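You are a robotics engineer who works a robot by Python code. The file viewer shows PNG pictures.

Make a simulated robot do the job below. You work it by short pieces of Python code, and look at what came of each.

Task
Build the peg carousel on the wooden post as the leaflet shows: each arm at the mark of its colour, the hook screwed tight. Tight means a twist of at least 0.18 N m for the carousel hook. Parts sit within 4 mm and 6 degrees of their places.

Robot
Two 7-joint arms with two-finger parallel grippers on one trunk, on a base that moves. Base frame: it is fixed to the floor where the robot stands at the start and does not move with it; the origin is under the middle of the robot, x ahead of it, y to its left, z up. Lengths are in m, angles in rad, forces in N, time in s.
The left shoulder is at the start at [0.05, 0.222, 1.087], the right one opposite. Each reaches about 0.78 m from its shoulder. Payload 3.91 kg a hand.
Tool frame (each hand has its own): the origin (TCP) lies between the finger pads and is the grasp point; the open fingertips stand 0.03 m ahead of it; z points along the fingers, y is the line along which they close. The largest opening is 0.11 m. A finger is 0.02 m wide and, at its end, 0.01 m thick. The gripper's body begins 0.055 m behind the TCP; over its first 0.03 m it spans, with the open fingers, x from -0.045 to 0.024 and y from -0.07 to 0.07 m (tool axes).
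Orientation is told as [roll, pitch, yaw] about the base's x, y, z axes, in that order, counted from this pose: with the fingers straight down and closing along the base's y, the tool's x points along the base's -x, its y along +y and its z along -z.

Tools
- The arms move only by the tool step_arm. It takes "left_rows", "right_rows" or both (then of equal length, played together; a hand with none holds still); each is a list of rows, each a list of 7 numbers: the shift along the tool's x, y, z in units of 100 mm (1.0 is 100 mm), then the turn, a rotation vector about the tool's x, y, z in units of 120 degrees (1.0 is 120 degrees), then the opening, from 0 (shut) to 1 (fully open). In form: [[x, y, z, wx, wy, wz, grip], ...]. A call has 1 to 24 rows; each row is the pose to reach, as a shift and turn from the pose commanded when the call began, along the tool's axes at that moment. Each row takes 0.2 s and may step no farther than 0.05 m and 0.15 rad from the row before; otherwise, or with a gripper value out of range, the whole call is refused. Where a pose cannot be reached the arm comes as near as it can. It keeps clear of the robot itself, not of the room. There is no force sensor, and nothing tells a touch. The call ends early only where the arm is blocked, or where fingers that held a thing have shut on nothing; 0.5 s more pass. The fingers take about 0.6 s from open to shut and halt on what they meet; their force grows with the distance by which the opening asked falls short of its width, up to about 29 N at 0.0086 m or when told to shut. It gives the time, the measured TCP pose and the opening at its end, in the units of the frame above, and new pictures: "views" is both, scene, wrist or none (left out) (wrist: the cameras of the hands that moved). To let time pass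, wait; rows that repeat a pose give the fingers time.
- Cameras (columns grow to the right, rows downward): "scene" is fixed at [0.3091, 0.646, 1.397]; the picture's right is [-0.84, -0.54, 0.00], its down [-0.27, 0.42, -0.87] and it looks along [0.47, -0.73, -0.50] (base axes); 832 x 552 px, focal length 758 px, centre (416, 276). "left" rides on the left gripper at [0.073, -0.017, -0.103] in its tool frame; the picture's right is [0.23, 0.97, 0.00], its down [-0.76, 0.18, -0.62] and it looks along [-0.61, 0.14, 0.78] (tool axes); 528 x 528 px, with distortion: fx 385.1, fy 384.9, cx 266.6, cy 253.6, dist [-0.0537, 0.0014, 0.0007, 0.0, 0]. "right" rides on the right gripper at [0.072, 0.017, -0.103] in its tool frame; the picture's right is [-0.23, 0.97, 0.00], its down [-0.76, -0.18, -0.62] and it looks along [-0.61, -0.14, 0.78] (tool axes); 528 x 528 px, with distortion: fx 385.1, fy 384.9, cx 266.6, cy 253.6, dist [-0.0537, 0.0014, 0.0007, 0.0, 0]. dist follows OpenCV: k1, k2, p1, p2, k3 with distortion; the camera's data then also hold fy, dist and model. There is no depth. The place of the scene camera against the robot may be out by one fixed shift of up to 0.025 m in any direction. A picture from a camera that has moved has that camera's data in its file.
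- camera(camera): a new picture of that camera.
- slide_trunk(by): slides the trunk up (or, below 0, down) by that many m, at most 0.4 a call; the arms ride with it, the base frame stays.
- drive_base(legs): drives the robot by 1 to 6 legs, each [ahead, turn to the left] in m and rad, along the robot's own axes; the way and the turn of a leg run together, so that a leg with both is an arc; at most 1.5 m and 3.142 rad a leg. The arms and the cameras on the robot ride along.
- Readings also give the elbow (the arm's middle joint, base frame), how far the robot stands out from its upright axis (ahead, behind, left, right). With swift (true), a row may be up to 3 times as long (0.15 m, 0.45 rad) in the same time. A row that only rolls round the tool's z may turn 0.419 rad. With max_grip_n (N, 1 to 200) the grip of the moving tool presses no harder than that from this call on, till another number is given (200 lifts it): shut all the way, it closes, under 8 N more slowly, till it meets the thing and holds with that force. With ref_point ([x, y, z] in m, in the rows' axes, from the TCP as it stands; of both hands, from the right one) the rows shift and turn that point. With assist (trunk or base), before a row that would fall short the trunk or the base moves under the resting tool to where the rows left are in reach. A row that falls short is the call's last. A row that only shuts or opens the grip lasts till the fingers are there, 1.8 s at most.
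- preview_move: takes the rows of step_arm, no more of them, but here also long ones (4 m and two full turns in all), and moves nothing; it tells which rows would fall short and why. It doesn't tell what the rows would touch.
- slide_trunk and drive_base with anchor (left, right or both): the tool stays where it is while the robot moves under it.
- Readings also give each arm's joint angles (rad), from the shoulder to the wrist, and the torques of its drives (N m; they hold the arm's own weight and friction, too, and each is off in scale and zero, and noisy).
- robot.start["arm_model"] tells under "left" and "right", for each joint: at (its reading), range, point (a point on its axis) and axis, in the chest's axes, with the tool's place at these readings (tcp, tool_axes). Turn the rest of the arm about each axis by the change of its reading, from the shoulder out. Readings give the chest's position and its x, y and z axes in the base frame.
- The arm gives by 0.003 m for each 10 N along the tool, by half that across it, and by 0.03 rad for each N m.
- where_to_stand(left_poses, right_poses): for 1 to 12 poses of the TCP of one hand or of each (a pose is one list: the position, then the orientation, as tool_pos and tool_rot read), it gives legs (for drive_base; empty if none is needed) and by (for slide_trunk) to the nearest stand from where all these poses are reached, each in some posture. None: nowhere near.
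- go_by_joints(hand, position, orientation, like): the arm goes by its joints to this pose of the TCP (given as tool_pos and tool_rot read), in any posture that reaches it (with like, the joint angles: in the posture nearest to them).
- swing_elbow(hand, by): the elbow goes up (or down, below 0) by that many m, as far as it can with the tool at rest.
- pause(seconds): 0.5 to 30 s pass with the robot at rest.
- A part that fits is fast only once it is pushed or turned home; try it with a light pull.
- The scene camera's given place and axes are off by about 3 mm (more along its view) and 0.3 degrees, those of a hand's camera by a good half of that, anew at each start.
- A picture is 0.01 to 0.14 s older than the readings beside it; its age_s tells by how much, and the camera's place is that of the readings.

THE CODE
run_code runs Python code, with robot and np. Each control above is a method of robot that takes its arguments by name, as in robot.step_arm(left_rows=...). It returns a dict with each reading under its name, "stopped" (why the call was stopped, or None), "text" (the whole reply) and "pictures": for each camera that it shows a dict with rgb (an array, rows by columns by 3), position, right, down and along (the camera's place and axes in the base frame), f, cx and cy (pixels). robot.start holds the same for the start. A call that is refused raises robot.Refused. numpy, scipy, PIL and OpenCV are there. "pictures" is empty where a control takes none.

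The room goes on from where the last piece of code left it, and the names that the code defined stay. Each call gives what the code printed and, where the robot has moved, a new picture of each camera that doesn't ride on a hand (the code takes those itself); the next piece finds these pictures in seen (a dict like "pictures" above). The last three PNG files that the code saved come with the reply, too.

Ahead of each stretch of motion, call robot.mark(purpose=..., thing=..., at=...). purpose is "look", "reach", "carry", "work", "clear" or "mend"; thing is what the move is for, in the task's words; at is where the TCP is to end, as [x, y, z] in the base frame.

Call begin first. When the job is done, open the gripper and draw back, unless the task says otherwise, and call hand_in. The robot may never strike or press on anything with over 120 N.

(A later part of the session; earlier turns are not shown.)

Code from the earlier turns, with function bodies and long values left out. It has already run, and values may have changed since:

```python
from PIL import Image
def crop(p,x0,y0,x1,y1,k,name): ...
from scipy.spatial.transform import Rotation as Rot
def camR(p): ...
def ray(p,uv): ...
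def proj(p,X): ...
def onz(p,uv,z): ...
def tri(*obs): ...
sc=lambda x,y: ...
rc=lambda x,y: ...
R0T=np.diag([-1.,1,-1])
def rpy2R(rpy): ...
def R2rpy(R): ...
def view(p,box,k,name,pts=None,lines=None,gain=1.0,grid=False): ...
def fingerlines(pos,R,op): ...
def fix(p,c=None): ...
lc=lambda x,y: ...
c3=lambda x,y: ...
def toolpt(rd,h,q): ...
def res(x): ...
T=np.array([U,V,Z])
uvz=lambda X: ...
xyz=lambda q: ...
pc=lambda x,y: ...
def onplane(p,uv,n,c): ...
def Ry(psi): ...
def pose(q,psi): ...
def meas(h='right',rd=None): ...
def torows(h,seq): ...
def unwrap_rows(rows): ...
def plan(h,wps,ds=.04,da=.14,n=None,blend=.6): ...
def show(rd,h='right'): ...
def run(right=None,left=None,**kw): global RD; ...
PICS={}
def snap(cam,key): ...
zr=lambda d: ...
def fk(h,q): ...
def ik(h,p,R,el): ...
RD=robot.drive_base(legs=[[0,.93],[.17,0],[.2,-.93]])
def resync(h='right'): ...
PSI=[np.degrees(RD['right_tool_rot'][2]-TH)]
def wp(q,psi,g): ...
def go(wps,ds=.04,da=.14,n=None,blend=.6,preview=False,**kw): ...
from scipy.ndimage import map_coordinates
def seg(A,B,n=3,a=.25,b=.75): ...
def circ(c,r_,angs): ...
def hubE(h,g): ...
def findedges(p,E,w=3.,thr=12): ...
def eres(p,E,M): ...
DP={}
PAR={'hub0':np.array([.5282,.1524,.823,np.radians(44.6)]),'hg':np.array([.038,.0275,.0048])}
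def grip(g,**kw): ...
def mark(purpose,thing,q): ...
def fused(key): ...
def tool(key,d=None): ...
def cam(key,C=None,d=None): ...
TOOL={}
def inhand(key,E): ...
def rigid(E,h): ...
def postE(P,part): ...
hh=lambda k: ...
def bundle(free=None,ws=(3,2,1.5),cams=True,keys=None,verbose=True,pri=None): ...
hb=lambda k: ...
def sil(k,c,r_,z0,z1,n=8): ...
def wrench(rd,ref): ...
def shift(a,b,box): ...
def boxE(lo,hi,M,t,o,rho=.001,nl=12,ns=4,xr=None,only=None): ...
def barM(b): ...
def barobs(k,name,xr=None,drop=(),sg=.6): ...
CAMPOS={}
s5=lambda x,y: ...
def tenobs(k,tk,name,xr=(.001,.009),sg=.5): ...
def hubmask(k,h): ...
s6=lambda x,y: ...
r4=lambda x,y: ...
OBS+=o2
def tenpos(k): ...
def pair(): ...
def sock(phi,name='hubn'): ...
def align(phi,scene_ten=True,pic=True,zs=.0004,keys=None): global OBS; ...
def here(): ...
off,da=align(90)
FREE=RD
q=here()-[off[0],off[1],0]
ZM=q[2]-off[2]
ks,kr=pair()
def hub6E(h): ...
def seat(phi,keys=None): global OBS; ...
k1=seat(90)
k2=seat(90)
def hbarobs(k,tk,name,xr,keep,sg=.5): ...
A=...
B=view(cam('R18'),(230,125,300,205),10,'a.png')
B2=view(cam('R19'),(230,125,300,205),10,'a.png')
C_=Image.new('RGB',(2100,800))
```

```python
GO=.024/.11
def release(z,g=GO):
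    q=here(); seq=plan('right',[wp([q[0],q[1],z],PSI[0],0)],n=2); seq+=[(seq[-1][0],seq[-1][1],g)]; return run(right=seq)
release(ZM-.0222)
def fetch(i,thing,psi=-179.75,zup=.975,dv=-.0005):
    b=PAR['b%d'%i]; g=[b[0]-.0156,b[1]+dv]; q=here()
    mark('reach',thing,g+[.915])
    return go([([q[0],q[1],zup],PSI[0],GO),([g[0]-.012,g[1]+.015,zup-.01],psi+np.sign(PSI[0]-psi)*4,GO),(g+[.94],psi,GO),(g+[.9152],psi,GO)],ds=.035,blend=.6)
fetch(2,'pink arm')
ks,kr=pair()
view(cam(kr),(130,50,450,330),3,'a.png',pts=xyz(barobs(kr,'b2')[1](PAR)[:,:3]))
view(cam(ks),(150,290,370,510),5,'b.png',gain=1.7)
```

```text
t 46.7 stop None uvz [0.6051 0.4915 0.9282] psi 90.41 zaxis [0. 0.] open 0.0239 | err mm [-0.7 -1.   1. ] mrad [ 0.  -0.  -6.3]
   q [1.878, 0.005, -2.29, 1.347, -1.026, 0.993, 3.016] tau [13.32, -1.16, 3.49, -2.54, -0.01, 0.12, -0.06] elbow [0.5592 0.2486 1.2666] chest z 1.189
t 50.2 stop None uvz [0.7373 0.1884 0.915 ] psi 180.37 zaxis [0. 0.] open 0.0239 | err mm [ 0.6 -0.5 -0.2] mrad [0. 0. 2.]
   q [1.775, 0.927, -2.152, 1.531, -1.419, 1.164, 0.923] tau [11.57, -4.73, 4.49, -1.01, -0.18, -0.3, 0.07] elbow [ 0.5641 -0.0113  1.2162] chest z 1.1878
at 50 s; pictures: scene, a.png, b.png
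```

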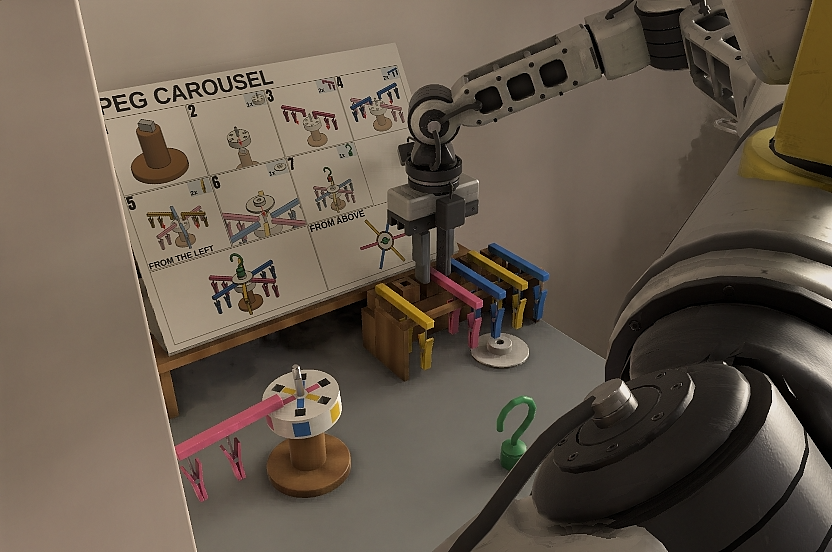

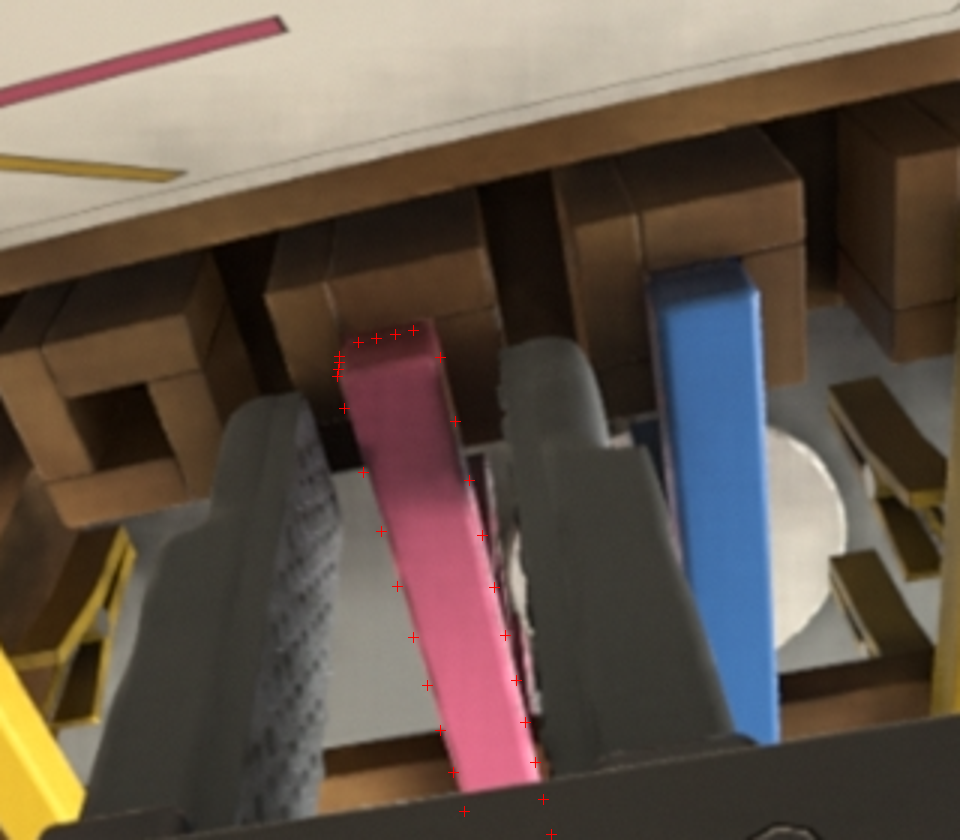

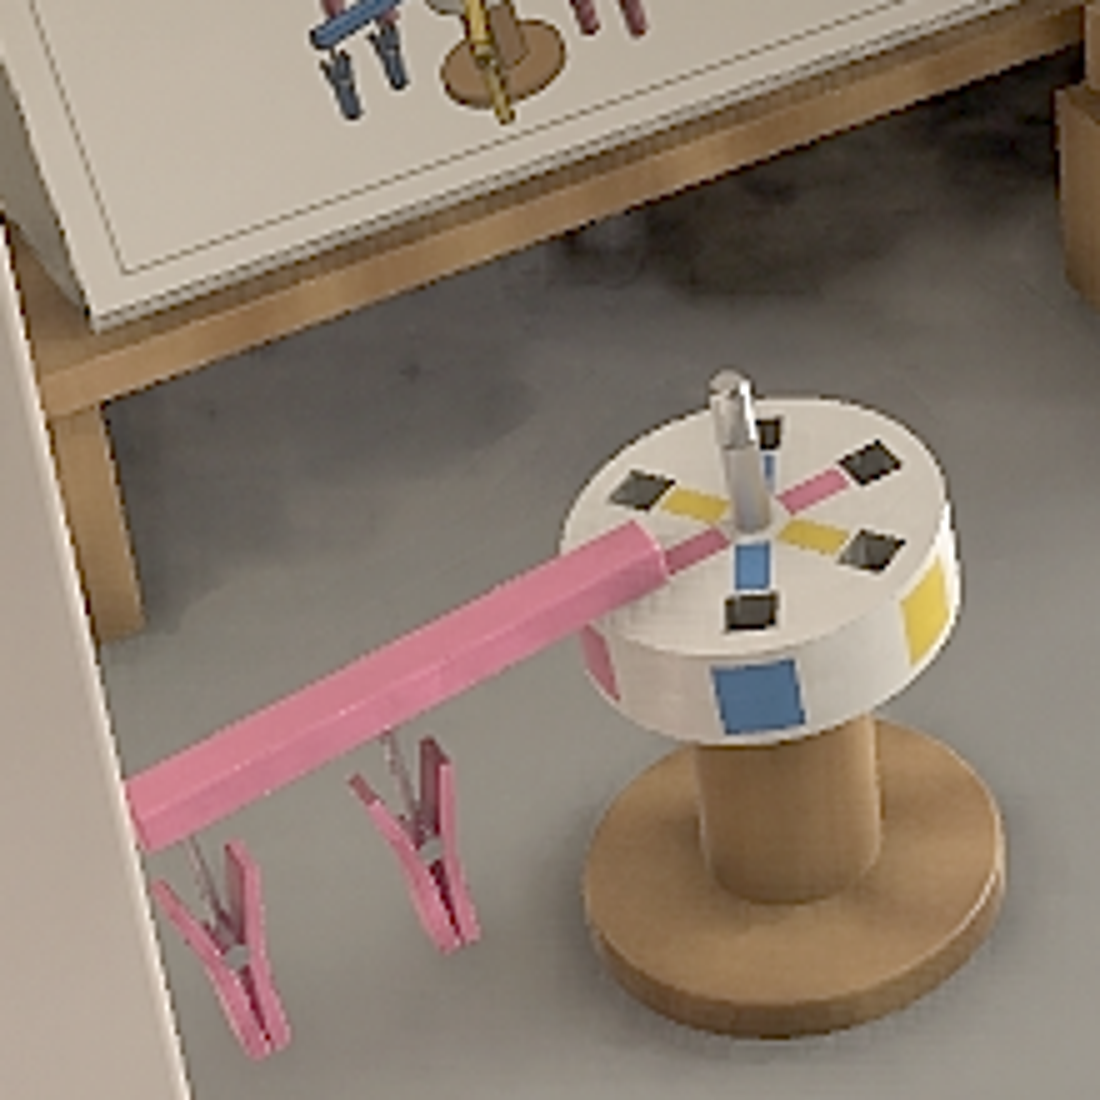

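```python
def hubmask(k,h):
    p=cam(k); E=hub6E(np.r_[h,0,0][:6]); uv,n,ok=findedges(p,E,2.5,7); d=2.2 if PICS[k]['name']!='scene' else 1.3
    sm=lambda q:np.stack([map_coordinates(p['rgb'][:,:,c].astype(float),[q[:,1],q[:,0]],order=1,mode='nearest') for c in range(3)],1)
    A,B=sm(uv+d*n),sm(uv-d*n); sat=lambda a:(a.max(1)-a.min(1))/(a.max(1)+20)
    hi=np.maximum(A.mean(1),B.mean(1))
    return ok&(sat(A)<.33)&(sat(B)<.33)&(hi>.72*np.percentile(hi[ok],80))
H0=np.array([.6058,.4550,.8973,np.radians(90.3),0,0])
def hubpri(P):
    h=P['hub6']; tl=np.sqrt(h[4]**2+h[5]**2+1e-6)
    return np.array([(h[0]-H0[0]-.02*h[5])/.001,(h[1]-H0[1]+.02*h[4])/.001,(h[2]-H0[2]-.018*tl)/.0003,(h[3]-H0[3])/.04,h[4]/.06,h[5]/.06])
def fithub(keys,ws=((2,2),(2,1.5))):
    global OBS
    for w in ws:
        OBS=[o for o in OBS if o[0] not in keys]
        OBS+=[[k,lambda P:hub6E(P['hub6']),.5,hubmask(k,PAR['hub6'])] for k in keys]
        bundle(free=['hub6'],cams='pose',keys=keys,ws=w,verbose=False,pri=[hubpri])
    h=PAR['hub6']; return h[:3],np.degrees(h[3:]).round(2)
def sock6(phi,h=None):
    h=PAR['hub6'] if h is None else h; a=np.radians(phi)+h[3]-np.pi/2; e=np.array([np.cos(a),np.sin(a),0])
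    return h[:3]+Rot.from_rotvec([h[4],h[5],0]).apply(PAR['hg'][1]*e),e,np.degrees(a)
def align(phi,scene_ten=True,zs=.0005,keys=None):
    global OBS
    ks,kr=keys or pair(); t0=PAR['ten'].copy()
    fithub([ks,kr],((4,2.5),(2.5,),(1.5,)))
    o2=[tenobs(ks,kr,'ten',xr=(.001,.005)),tenobs(kr,kr,'ten',xr=(.001,.014))]; OBS+=o2[0 if scene_ten else 1:]
    bundle(free=['hub6','ten'],cams='pose',keys=[ks,kr],ws=(4,2,1.5),verbose=False,pri=[hubpri,lambda P:(P['ten']-t0)/np.array([.002,.001,zs])])
    t=tenpos(kr); c,e,a=sock6(phi); da=(np.degrees(np.arctan2(t[4],t[3]))-a+180)%360-180
    print(kr,'hub',PAR['hub6'][:3],np.degrees(PAR['hub6'][3:]).round(2),'ten',PAR['ten'],'offset mm',((t[:3]-c)*1e3).round(2),'deg %.2f'%da,'DP',(DP[kr]*1e3).round(1))
    u,v=proj(cam(kr),xyz(c))[0].astype(int); A=view(cam(kr),(u-70,v-70,u+70,v+70),6,'a.png',pts=xyz(np.vstack([o2[1][1](PAR),hub6E(PAR['hub6'])])[:,:3]))
    u,v=proj(cam(ks),xyz(c))[0].astype(int); B=view(cam(ks),(u-42,v-42,u+42,v+42),10,'a.png',pts=xyz(np.vstack([o2[0][1](PAR),hub6E(PAR['hub6'])[hubmask(ks,PAR['hub6'])]])[:,:3]),gain=1.7)
    C_=Image.new('RGB',(1680,840));C_.paste(A,(0,0));C_.paste(B,(840,0));C_.save('a.png')
    return t[:3]-c,da
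PAR['hub6']=np.array([.6058,.4565,.8985,np.radians(90.3),-.07,0]); print(fithub([ks]))
def graspfit(i,kr):
    """where the tenon will be in the hand, from the rack's bars in the open-hand picture"""
    global OBS
    OBS=[o for o in OBS if o[0]!=kr]+[barobs(kr,'b%d'%i,xr=(.002,.045),drop=[(1,1,1),(1,0,0)])]
    b=PAR['b%d'%i]; tp,R=tool(kr); t=(R@R0T).T@(xyz([b[0]-.0055,b[1],.8936-.031])-tp); t[1]=.0003; PAR['ten']=t; return t
print(graspfit(2,kr))
grip(0)
c,e,a=sock6(-90); tgt=c-PAR['ten'][0]*e; zh=c[2]-PAR['ten'][2]+.005
mark('carry','pink arm',[tgt[0],tgt[1],.928]); q=here()
W=[([q[0],q[1],1.01],PSI[0],0),([.70,.27,1.018],-155,0),([tgt[0]+.006,tgt[1]-.012,.995],a-3,0),([tgt[0]+.001,tgt[1],.972],a,0),([tgt[0]+.001,tgt[1],zh],a,0)]
if .008<RD['right_opening']<.013:
    go(W,ds=.03,blend=.7)
    off,da=align(-90)
```

```text
(array([0.606 , 0.4562, 0.8987]), array([90.59, -4.25, -0.11]))
[-0.0093  0.0003 -0.0523]
t 50.8 stop None uvz [0.7376 0.1886 0.9151] psi 180.37 zaxis [-0.001 -0.   ] open 0.0111 | err mm [ 0.8 -0.3 -0.1] mrad [-0.  1.  2.]
   q [1.775, 0.929, -2.152, 1.531, -1.421, 1.164, 0.923] tau [11.85, -4.31, 4.53, -0.55, 0.01, 0.13, -0.02] elbow [ 0.5641 -0.0113  1.2162] chest z 1.1877
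t 54.9 stop None uvz [0.6081 0.4194 0.9581] psi -89.44 zaxis [-0.002 -0.   ] open 0.0111 | err mm [ 0.8 -0.1  0.1] mrad [-0.   2.  -0.6]
   q [1.758, 0.387, -1.943, 1.644, -1.412, 1.264, 0.012] tau [14.13, -1.44, 5.11, -0.58, -0.02, 0.08, -0.02] elbow [0.5937 0.1436 1.2329] chest z 1.187
R21 hub [0.6062 0.4561 0.8985] [90.3  -4.31 -0.06] ten [-0.0086 -0.0004 -0.0523] offset mm [1.19 0.72 5.09] deg 0.27 DP [ 0.2  0.8  0.1  0.4 -0.   0.3]
at 55 s; pictures: scene, a.png
```

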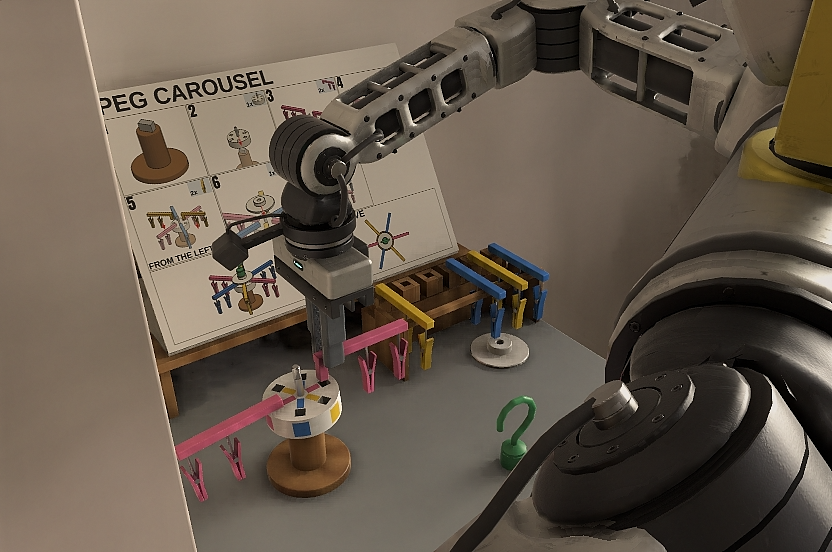

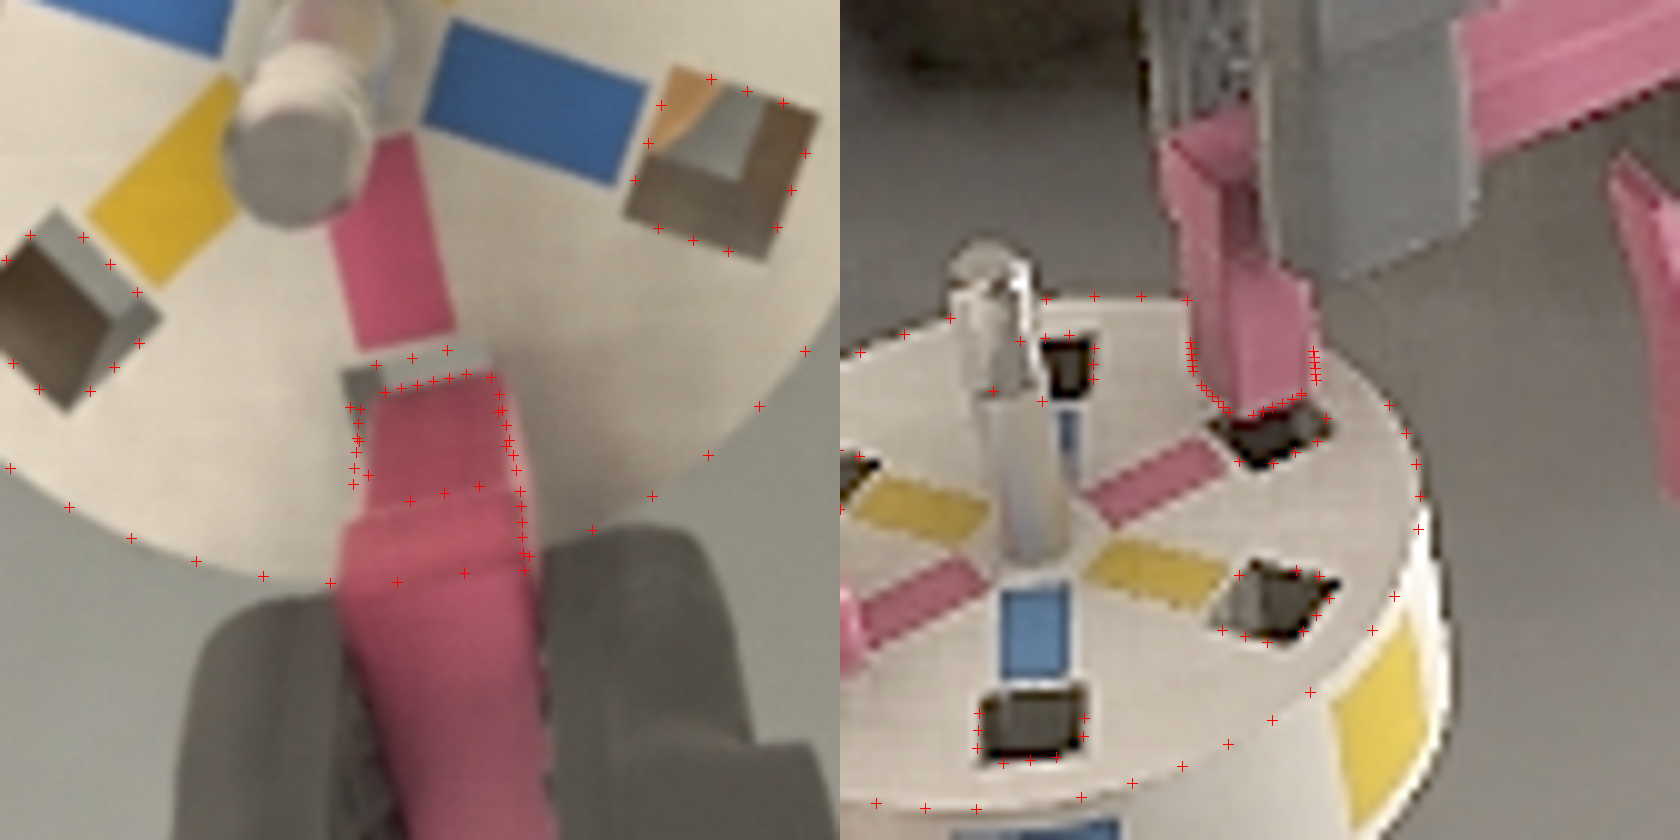

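```python
def align(phi,scene_ten=True,zs=.0005,keys=None):
    global OBS
    ks,kr=keys or pair(); PAR['ten'][1]=.0003; t0=PAR['ten'].copy()
    fithub([ks,kr],((4,2.5),(2.5,),(1.5,)))
    o2=[tenobs(ks,kr,'ten',xr=(.001,.005)),tenobs(kr,kr,'ten',xr=(.001,.014))]; OBS+=o2[0 if scene_ten else 1:]
    for w,sy in((4,.00002),(1.5,.0002),(1.2,.0002)):
        bundle(free=['hub6','ten'],cams='pose',keys=[ks,kr],ws=(w,),verbose=False,pri=[hubpri,lambda P:(P['ten']-t0)/np.array([.002,sy,zs])])
    t=tenpos(kr); c,e,a=sock6(phi); da=(np.degrees(np.arctan2(t[4],t[3]))-a+180)%360-180
    print(kr,'hub',PAR['hub6'][:3],np.degrees(PAR['hub6'][3:]).round(2),'ten',PAR['ten'],'offset mm',((t[:3]-c)*1e3).round(2),'deg %.2f'%da,'DP',(DP[kr]*1e3).round(1))
    u,v=proj(cam(kr),xyz(c))[0].astype(int); A=view(cam(kr),(u-70,v-70,u+70,v+70),6,'a.png',pts=xyz(np.vstack([o2[1][1](PAR),hub6E(PAR['hub6'])])[:,:3]))
    u,v=proj(cam(ks),xyz(c))[0].astype(int); B=view(cam(ks),(u-42,v-42,u+42,v+42),10,'a.png',pts=xyz(np.vstack([o2[0][1](PAR),hub6E(PAR['hub6'])[hubmask(ks,PAR['hub6'])]])[:,:3]),gain=1.7)
    C_=Image.new('RGB',(1680,840));C_.paste(A,(0,0));C_.paste(B,(840,0));C_.save('al%s.png'%kr)
    import os; os.remove('a.png')
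    return t[:3]-c,da
off,da=align(-90,keys=('S21','R21'))
go([(here()-off+[0,0,.002],PSI[0]-da,0)],ds=.01)
off,da=align(-90)
```

```text
R21 hub [0.6062 0.4561 0.8985] [90.3  -4.33 -0.06] ten [-0.0083  0.0005 -0.0529] offset mm [2.1  0.46 4.53] deg 0.26 DP [ 0.1  0.8  0.   0.4 -0.   0.2]
t 55.9 stop None uvz [0.6043 0.4192 0.9545] psi -89.44 zaxis [-0.002 -0.   ] open 0.0111 | err mm [-0.9  0.2 -1. ] mrad [-0.  2.  4.]
   q [1.754, 0.391, -1.946, 1.656, -1.419, 1.257, 0.023] tau [14.54, -1.2, 5.07, -0.55, -0.12, 0.09, 0.01] elbow [0.5938 0.1436 1.2299] chest z 1.187
R22 hub [0.606  0.4562 0.8986] [90.31 -4.24 -0.02] ten [-0.0083  0.0005 -0.0531] offset mm [-0.78 -0.48  1.48] deg 0.24 DP [ 0.8  0.2  0.6  0.2 -0.3 -0. ]
at 56 s; pictures: scene, alR21.png, alR22.png
```

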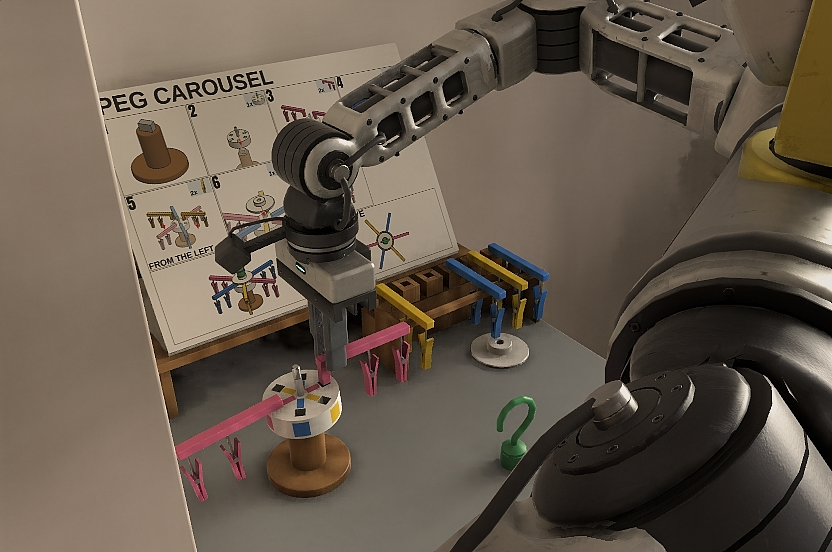

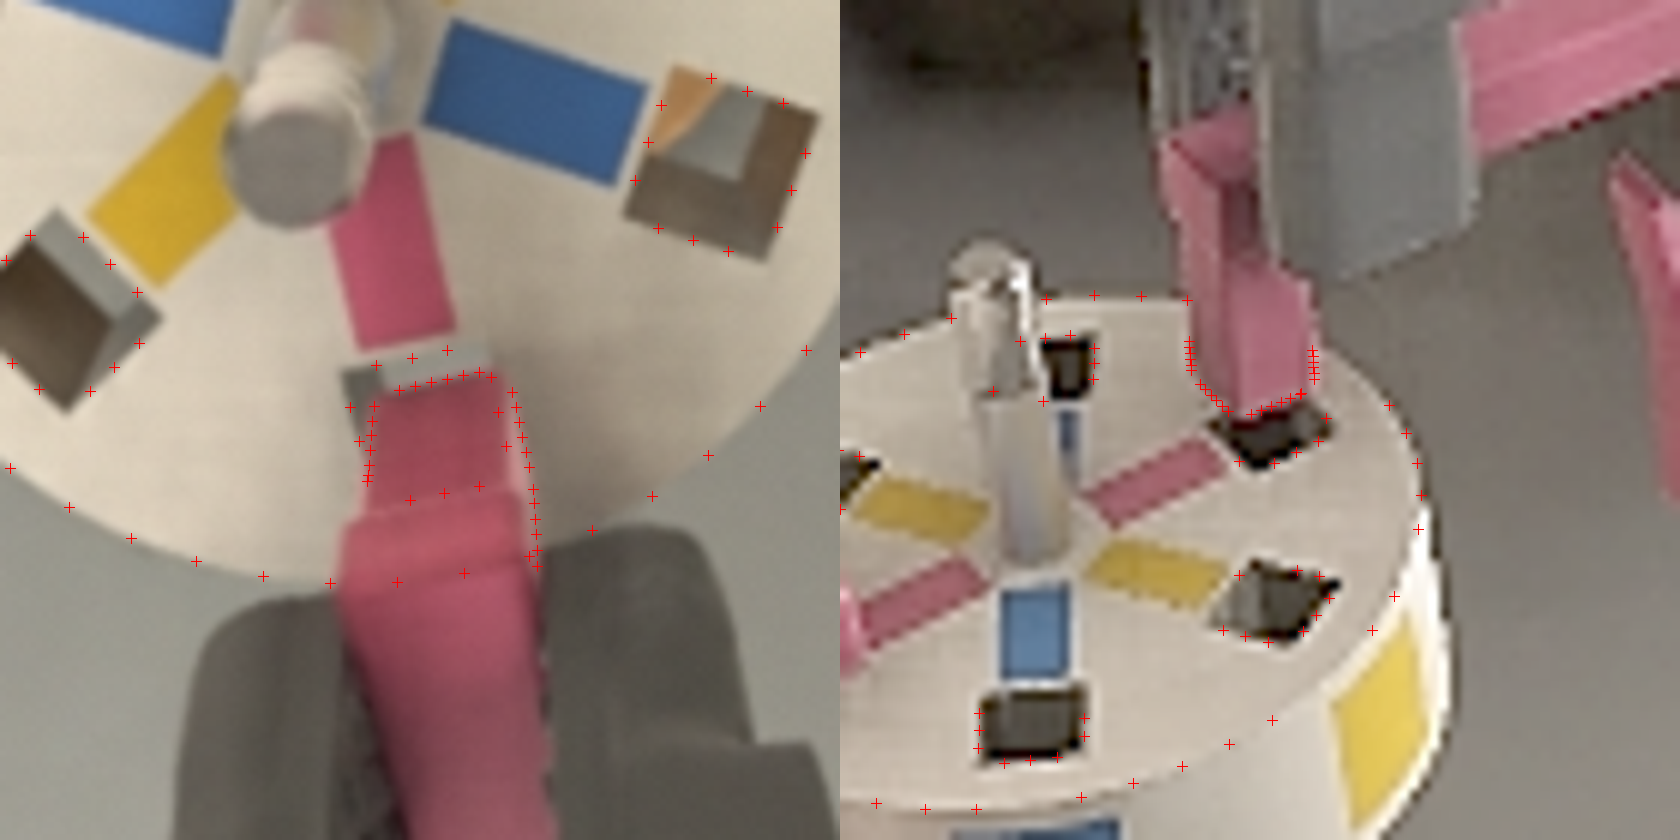

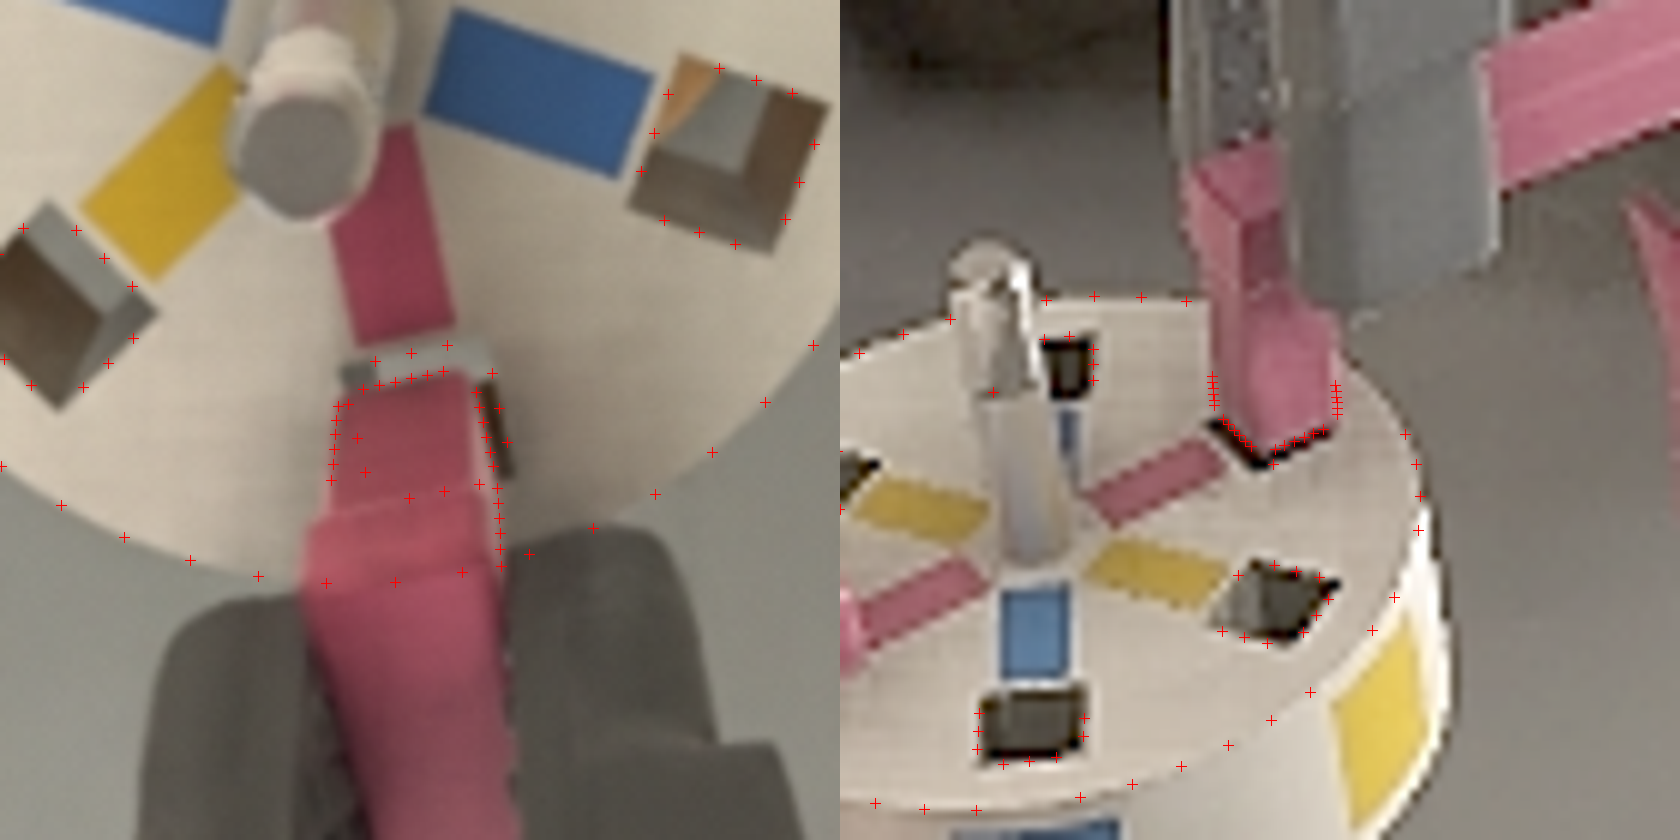

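```python
def insert(phi,off,gain=.6,press=.004):
    global FREE,ZS
    FREE=RD; c,_,_=sock6(phi); h=PAR['hub6']; hl=np.r_[h[0]-.018*h[5],h[1]+.018*h[4],H0[2],h[3],0,0]; cl,_,_=sock6(phi,hl)
    q=here()-np.array([gain*off[0],gain*off[1],off[2]])   # tenon at the mouth
    ql=q+cl-c; ZS=ql[2]-.0210
    go([(q+[0,0,min(.0008,off[2]/2)],PSI[0],0),(q+[0,0,-.001],PSI[0],0),([(q[0]+ql[0])/2,(q[1]+ql[1])/2,min(q[2],ql[2])-.0055],PSI[0],0)],ds=.003,blend=.4)
    F=wrench(RD,FREE); print(F)
    if F[0][2]>4.5 or RD['right_tool_pos'][2]-here()[2]>.0025: print('not in'); return False
    go([([ql[0],ql[1],ql[2]-.012],PSI[0],0),([ql[0],ql[1],ZS-press],PSI[0],0)],ds=.006); print(wrench(RD,FREE))
    return True
def seat(phi,keys=None):
    ks,kr=keys or pair(); PAR['hub6']=H0.copy(); fithub([ks,kr],((4,2.5),(2.5,),(1.5,)))
    h=PAR['hub6']; M=Rot.from_rotvec([h[4],h[5],0]).as_matrix(); t=M.T@(tenpos(kr)[:3]-h[:3]); a=np.radians(phi)+h[3]-np.pi/2
    d=t-PAR['hg'][1]*np.array([np.cos(a),np.sin(a),0])
    print(kr,'hub',h[:3],'deg',np.degrees(h[3:]).round(2),'tenon in hub mm',(d*1e3).round(2),'tcp',uvz(tool(kr)[0]))
    A=view(cam(kr),(130,20,410,300),3,'a.png'); B=view(cam(ks),(170,270,450,550),3,'a.png',gain=1.7)
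    C_=Image.new('RGB',(1680,840));C_.paste(A,(0,0));C_.paste(B,(840,0));C_.save('a.png'); return d
insert(-90,off); d=seat(-90)
```

```text
t 57.1 stop None uvz [0.6066 0.42   0.9458] psi -89.55 zaxis [-0.002 -0.   ] open 0.0111 | err mm [0.9 1.4 0.6] mrad [-0.  2.  2.]
   q [1.735, 0.389, -1.955, 1.649, -1.436, 1.241, 0.023] tau [13.46, -2.52, 4.81, -1.01, -0.14, 0.05, 0.01] elbow [0.5941 0.1443 1.2251] chest z 1.187
(array([-1. , -3.6,  2.5]), array([ 0.62, -0.16,  0.  ]))
t 58.6 stop None uvz [0.6048 0.418  0.9292] psi -89.55 zaxis [-0.     0.002] open 0.0111 | err mm [-0.9  0.1  3.5] mrad [2. 0. 2.]
   q [1.703, 0.384, -1.97, 1.639, -1.464, 1.213, 0.024] tau [10.49, -2.01, 3.67, -0.92, -0.47, -0.44, -0.06] elbow [0.5962 0.1475 1.2165] chest z 1.1875
(array([-1.8, -4.3,  9.7]), array([ 0.23, -0.04, -0.07]))
R23 hub [0.6056 0.4544 0.8975] deg [90.39  0.18  0.1 ] tenon in hub mm [  0.6   -0.34 -21.19] tcp [0.6059 0.4183 0.9293]
at 59 s; pictures: scene, a.png
```

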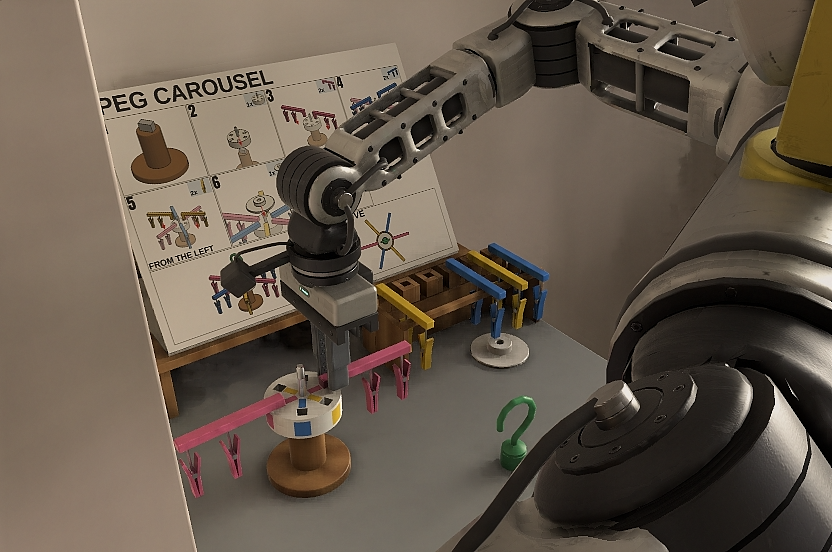

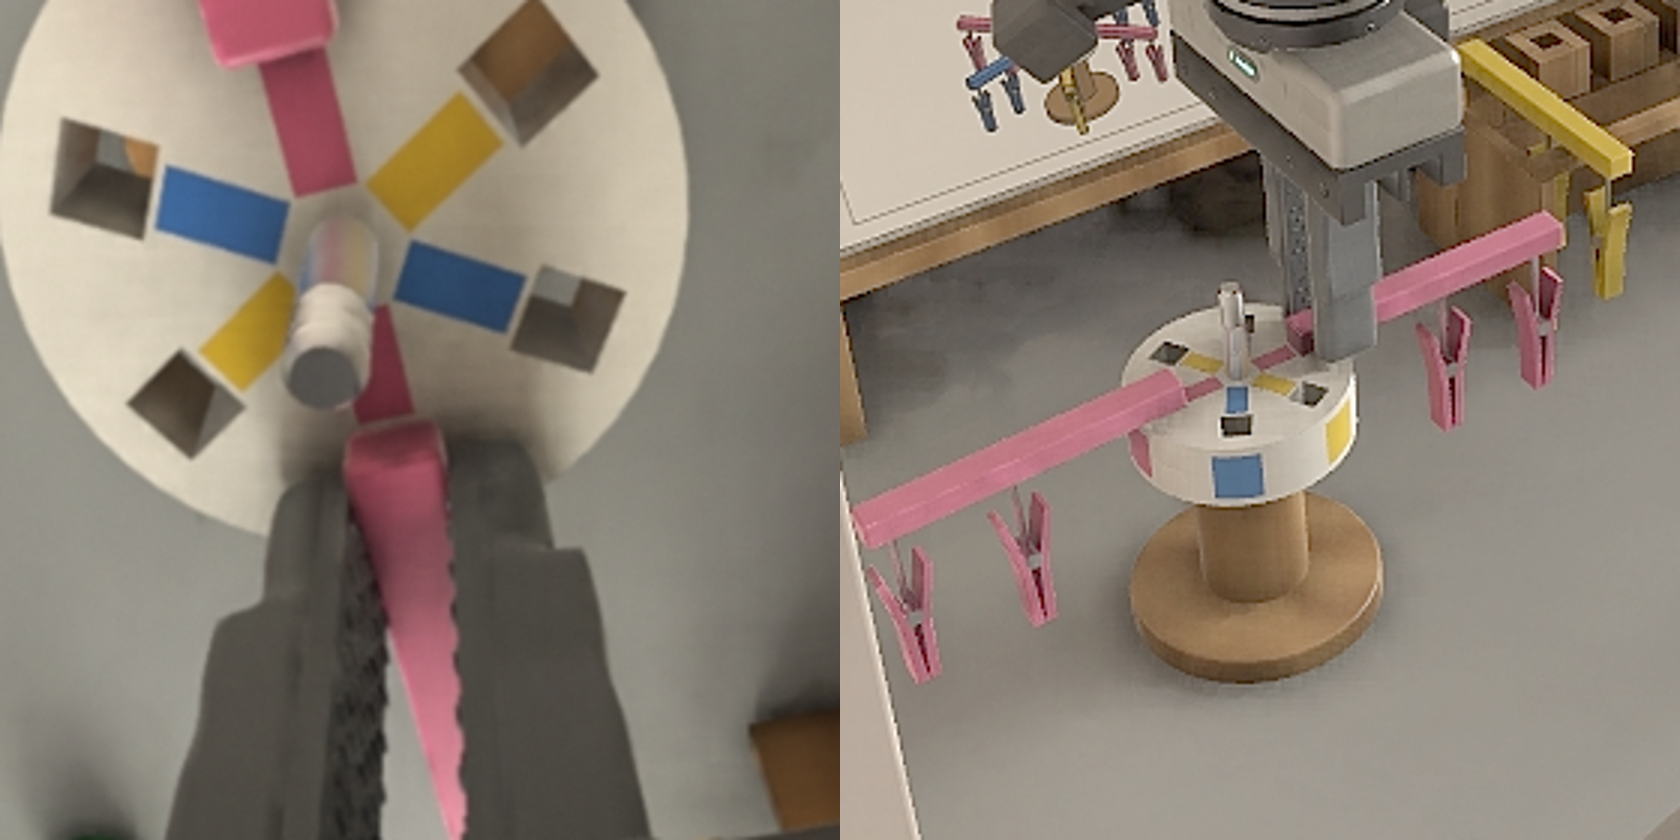

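```python
mark('clear','pink arm',here()+[0,0,.05])
release(ZS-.0005)
fetch(3,'blue arm',dv=-.0002)
ks,kr=pair(); print(fithub([ks])); print(graspfit(3,kr))
view(cam(kr),(130,50,450,330),3,'b.png',pts=xyz(barobs(kr,'b3')[1](PAR)[:,:3]))
def okgrasp(i):
    d=uvz(meas()[0])-(PAR['b%d'%i][:3]+[-.0156,0,.021]); return (np.abs(d)<.0025).all() and not RD['stopped']
assert okgrasp(3)
grip(0)
c,e,a=sock6(150); a-=360; tgt=c-PAR['ten'][0]*e; zh=c[2]-PAR['ten'][2]+.004
mark('carry','blue arm',[tgt[0],tgt[1],.928]); q=here()
W=[([q[0],q[1],1.012],PSI[0],0),([.715,.20,1.028],-184,0),([tgt[0]+.003,tgt[1]-.008,1.02],a+1,0),([tgt[0],tgt[1],.985],a,0),([tgt[0],tgt[1],zh],a,0)]
if .008<RD['right_opening']<.013:
    go(W,ds=.03,blend=.7)
    off,da=align(150,scene_ten=False,zs=.0003)
```

```text
t 59.5 stop None uvz [0.6049 0.4179 0.9292] psi -89.55 zaxis [-0.002  0.002] open 0.0237 | err mm [-0.8  0.   0. ] mrad [2. 2. 2.]
   q [1.703, 0.386, -1.97, 1.641, -1.464, 1.215, 0.024] tau [13.83, -2.3, 5.16, -0.89, -0.01, 0.17, -0.01] elbow [0.5964 0.1459 1.2192] chest z 1.1873
t 63.1 stop None uvz [0.7356 0.1523 0.9155] psi 180.19 zaxis [ 0.    -0.001] open 0.0237 | err mm [-1.5  0.9  0.3] mrad [-1. -0. -1.]
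   q [1.796, 1.028, -2.168, 1.56, -1.44, 1.173, 0.86] tau [11.38, -5.06, 5.13, -0.97, -0.01, 0.08, 0.01] elbow [ 0.5489 -0.0391  1.2145] chest z 1.1884
(array([0.6056, 0.4544, 0.8974]), array([91.04,  0.03, -0.18]))
[-0.0113  0.0003 -0.0526]
t 63.6 stop None uvz [0.7357 0.1521 0.9155] psi 180.19 zaxis [-0.002 -0.001] open 0.0109 | err mm [-1.4  0.7  0.3] mrad [-1.  2. -1.]
   q [1.796, 1.028, -2.168, 1.56, -1.44, 1.173, 0.86] tau [11.68, -4.76, 5.18, -0.72, -0.04, 0.07, 0.01] elbow [ 0.5489 -0.0391  1.2145] chest z 1.1884
t 68.0 stop None uvz [0.5731 0.4733 0.956 ] psi 151.20 zaxis [-0.0003  0.0036] open 0.0109 | err mm [1.4 0.1 2.2] mrad [3.6 0.3 2.8]
   q [1.813, 0.18, -2.019, 1.567, -1.311, 1.176, 2.176] tau [14.16, -1.51, 4.88, -1.59, -0.01, 0.19, -0.06] elbow [0.5793 0.2042 1.2507] chest z 1.1863
R25 hub [0.6055 0.4547 0.8975] [90.7  -0.15 -0.16] ten [-0.0111  0.0005 -0.0526] offset mm [ 0.82 -0.64  5.05] deg 0.44 DP [-0.4 -0.7 -0.2 -0.2  0.2 -0. ]
at 68 s; pictures: scene, b.png, alR25.png
```

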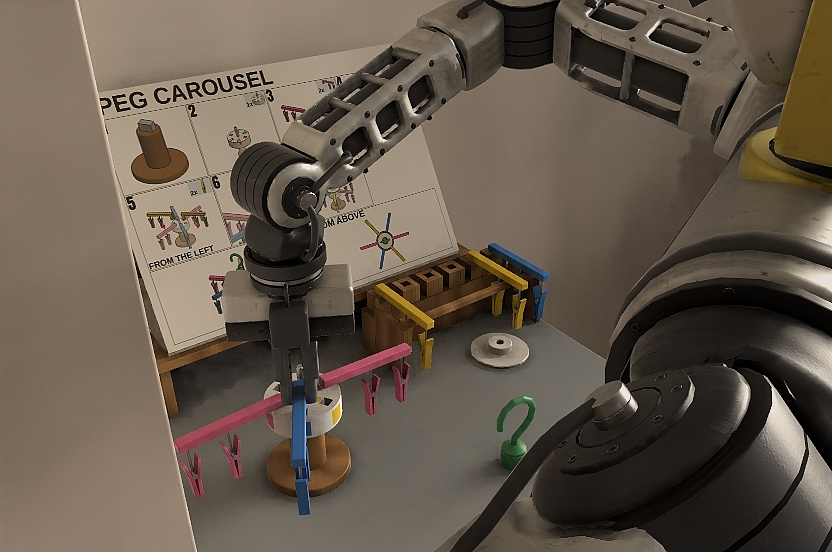

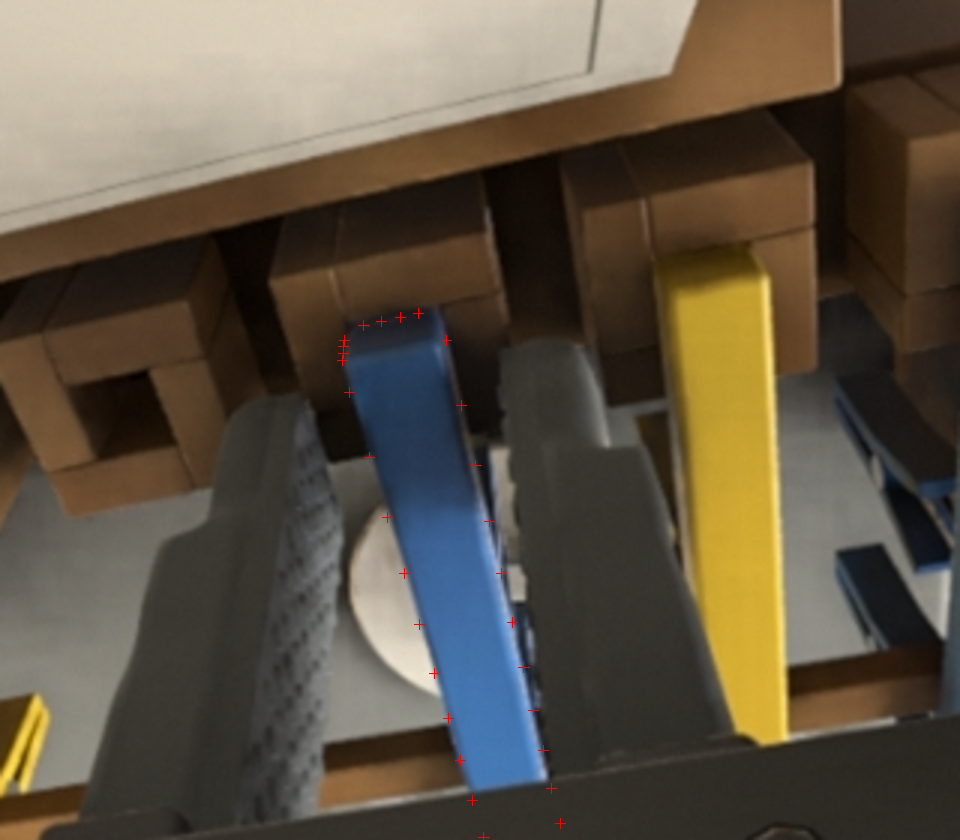

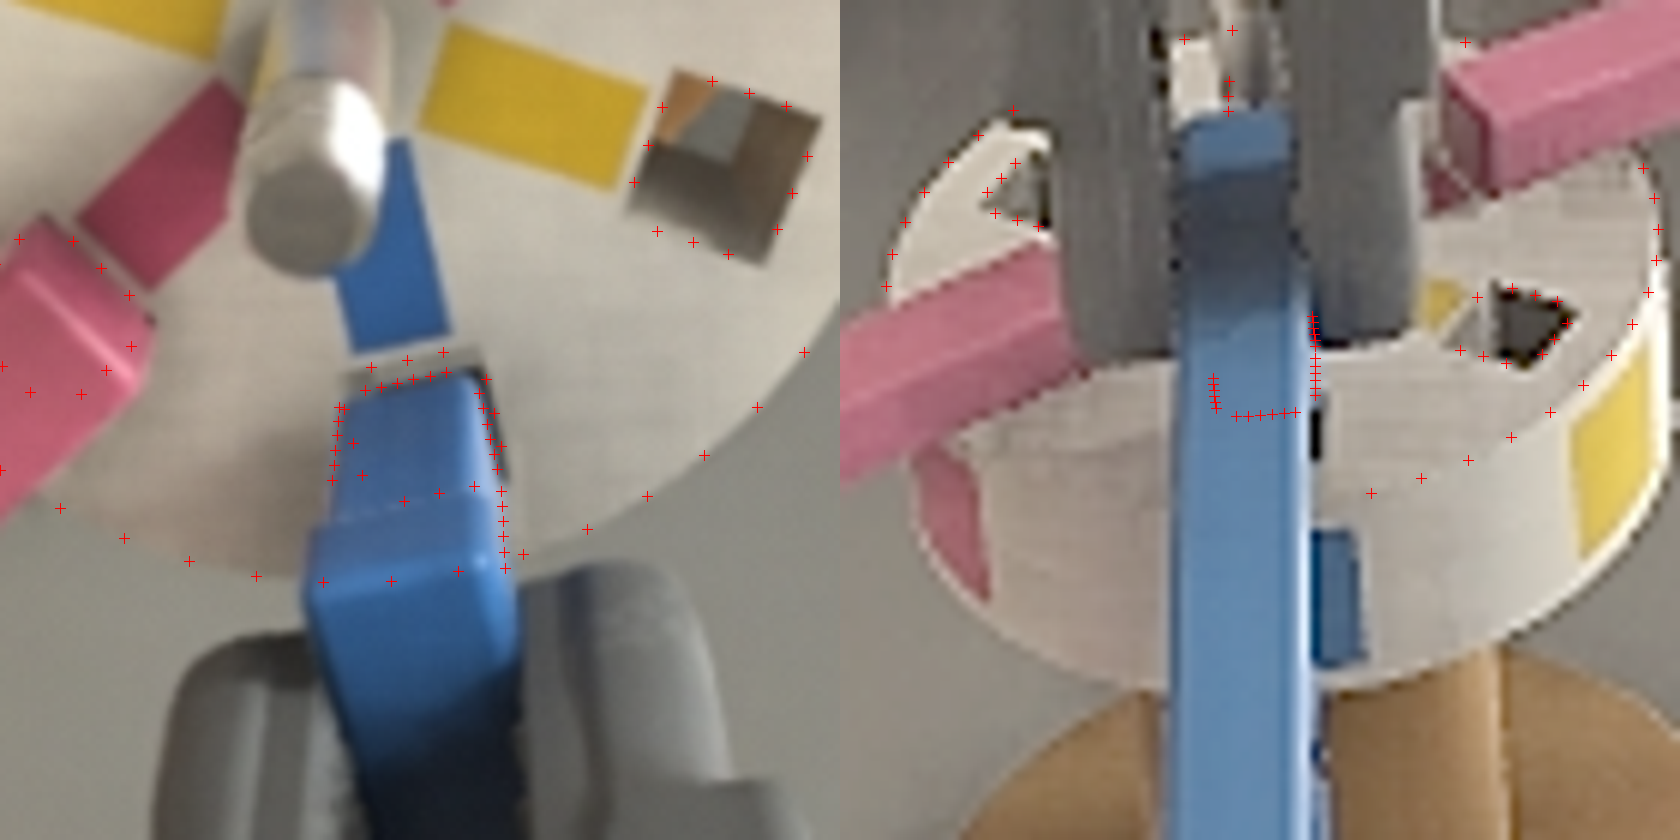

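```python
go([(here()-[.6*off[0],.6*off[1],.0025],PSI[0]-.5*da,0)],ds=.01)
off,da=align(150,scene_ten=False,zs=.0002)
if np.linalg.norm(off[:2])<.001:
    insert(150,off); d=seat(150)
```

```text
t 69.0 stop None uvz [0.571  0.4737 0.9524] psi 150.74 zaxis [0.0011 0.004 ] open 0.0109 | err mm [-0.2  0.1  1.1] mrad [ 4.  -1.1 -1.3]
   q [1.808, 0.176, -2.023, 1.566, -1.314, 1.171, 2.187] tau [13.71, -1.59, 4.89, -1.53, -0.14, 0.09, 0.02] elbow [0.5791 0.2049 1.2468] chest z 1.1863
R26 hub [0.6055 0.4545 0.8975] [90.77  0.19 -0.07] ten [-0.0111  0.0004 -0.0526] offset mm [0.12 0.25 2.22] deg -0.01 DP [ 0.5 -0.2  0.3 -0.1 -0.1  0.2]
t 70.2 stop None uvz [0.5701 0.4732 0.9436] psi 150.63 zaxis [0.0001 0.0022] open 0.0109 | err mm [-1.1 -0.2  0.2] mrad [ 2.2 -0.1 -3.3]
   q [1.806, 0.166, -2.053, 1.564, -1.312, 1.141, 2.189] tau [14.06, -0.58, 4.72, -0.98, -0.13, 0.01, 0.01] elbow [0.58   0.2091 1.2492] chest z 1.1869
(array([ 0.7,  3. , -0.5]), array([-0.62,  0.1 , -0.01]))
t 71.6 stop None uvz [0.571  0.4738 0.9287] psi 150.63 zaxis [ 0.0045 -0.0002] open 0.0109 | err mm [-0.2  0.3  4.8] mrad [-0.2 -4.5 -3.3]
   q [1.778, 0.152, -2.07, 1.55, -1.337, 1.121, 2.199] tau [9.99, -2.24, 2.7, -1.5, -0.2, -0.49, -0.03] elbow [0.5842 0.2128 1.2388] chest z 1.1894
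(array([-1.5, -2.9, 10.9]), array([-0.03, -0.28, -0.05]))
R27 hub [0.6051 0.455  0.8975] deg [90.82 -0.32 -0.48] tenon in hub mm [ -0.23  -0.38 -20.87] tcp [0.5714 0.4736 0.9289]
at 72 s; pictures: scene, alR26.png, a.png
```

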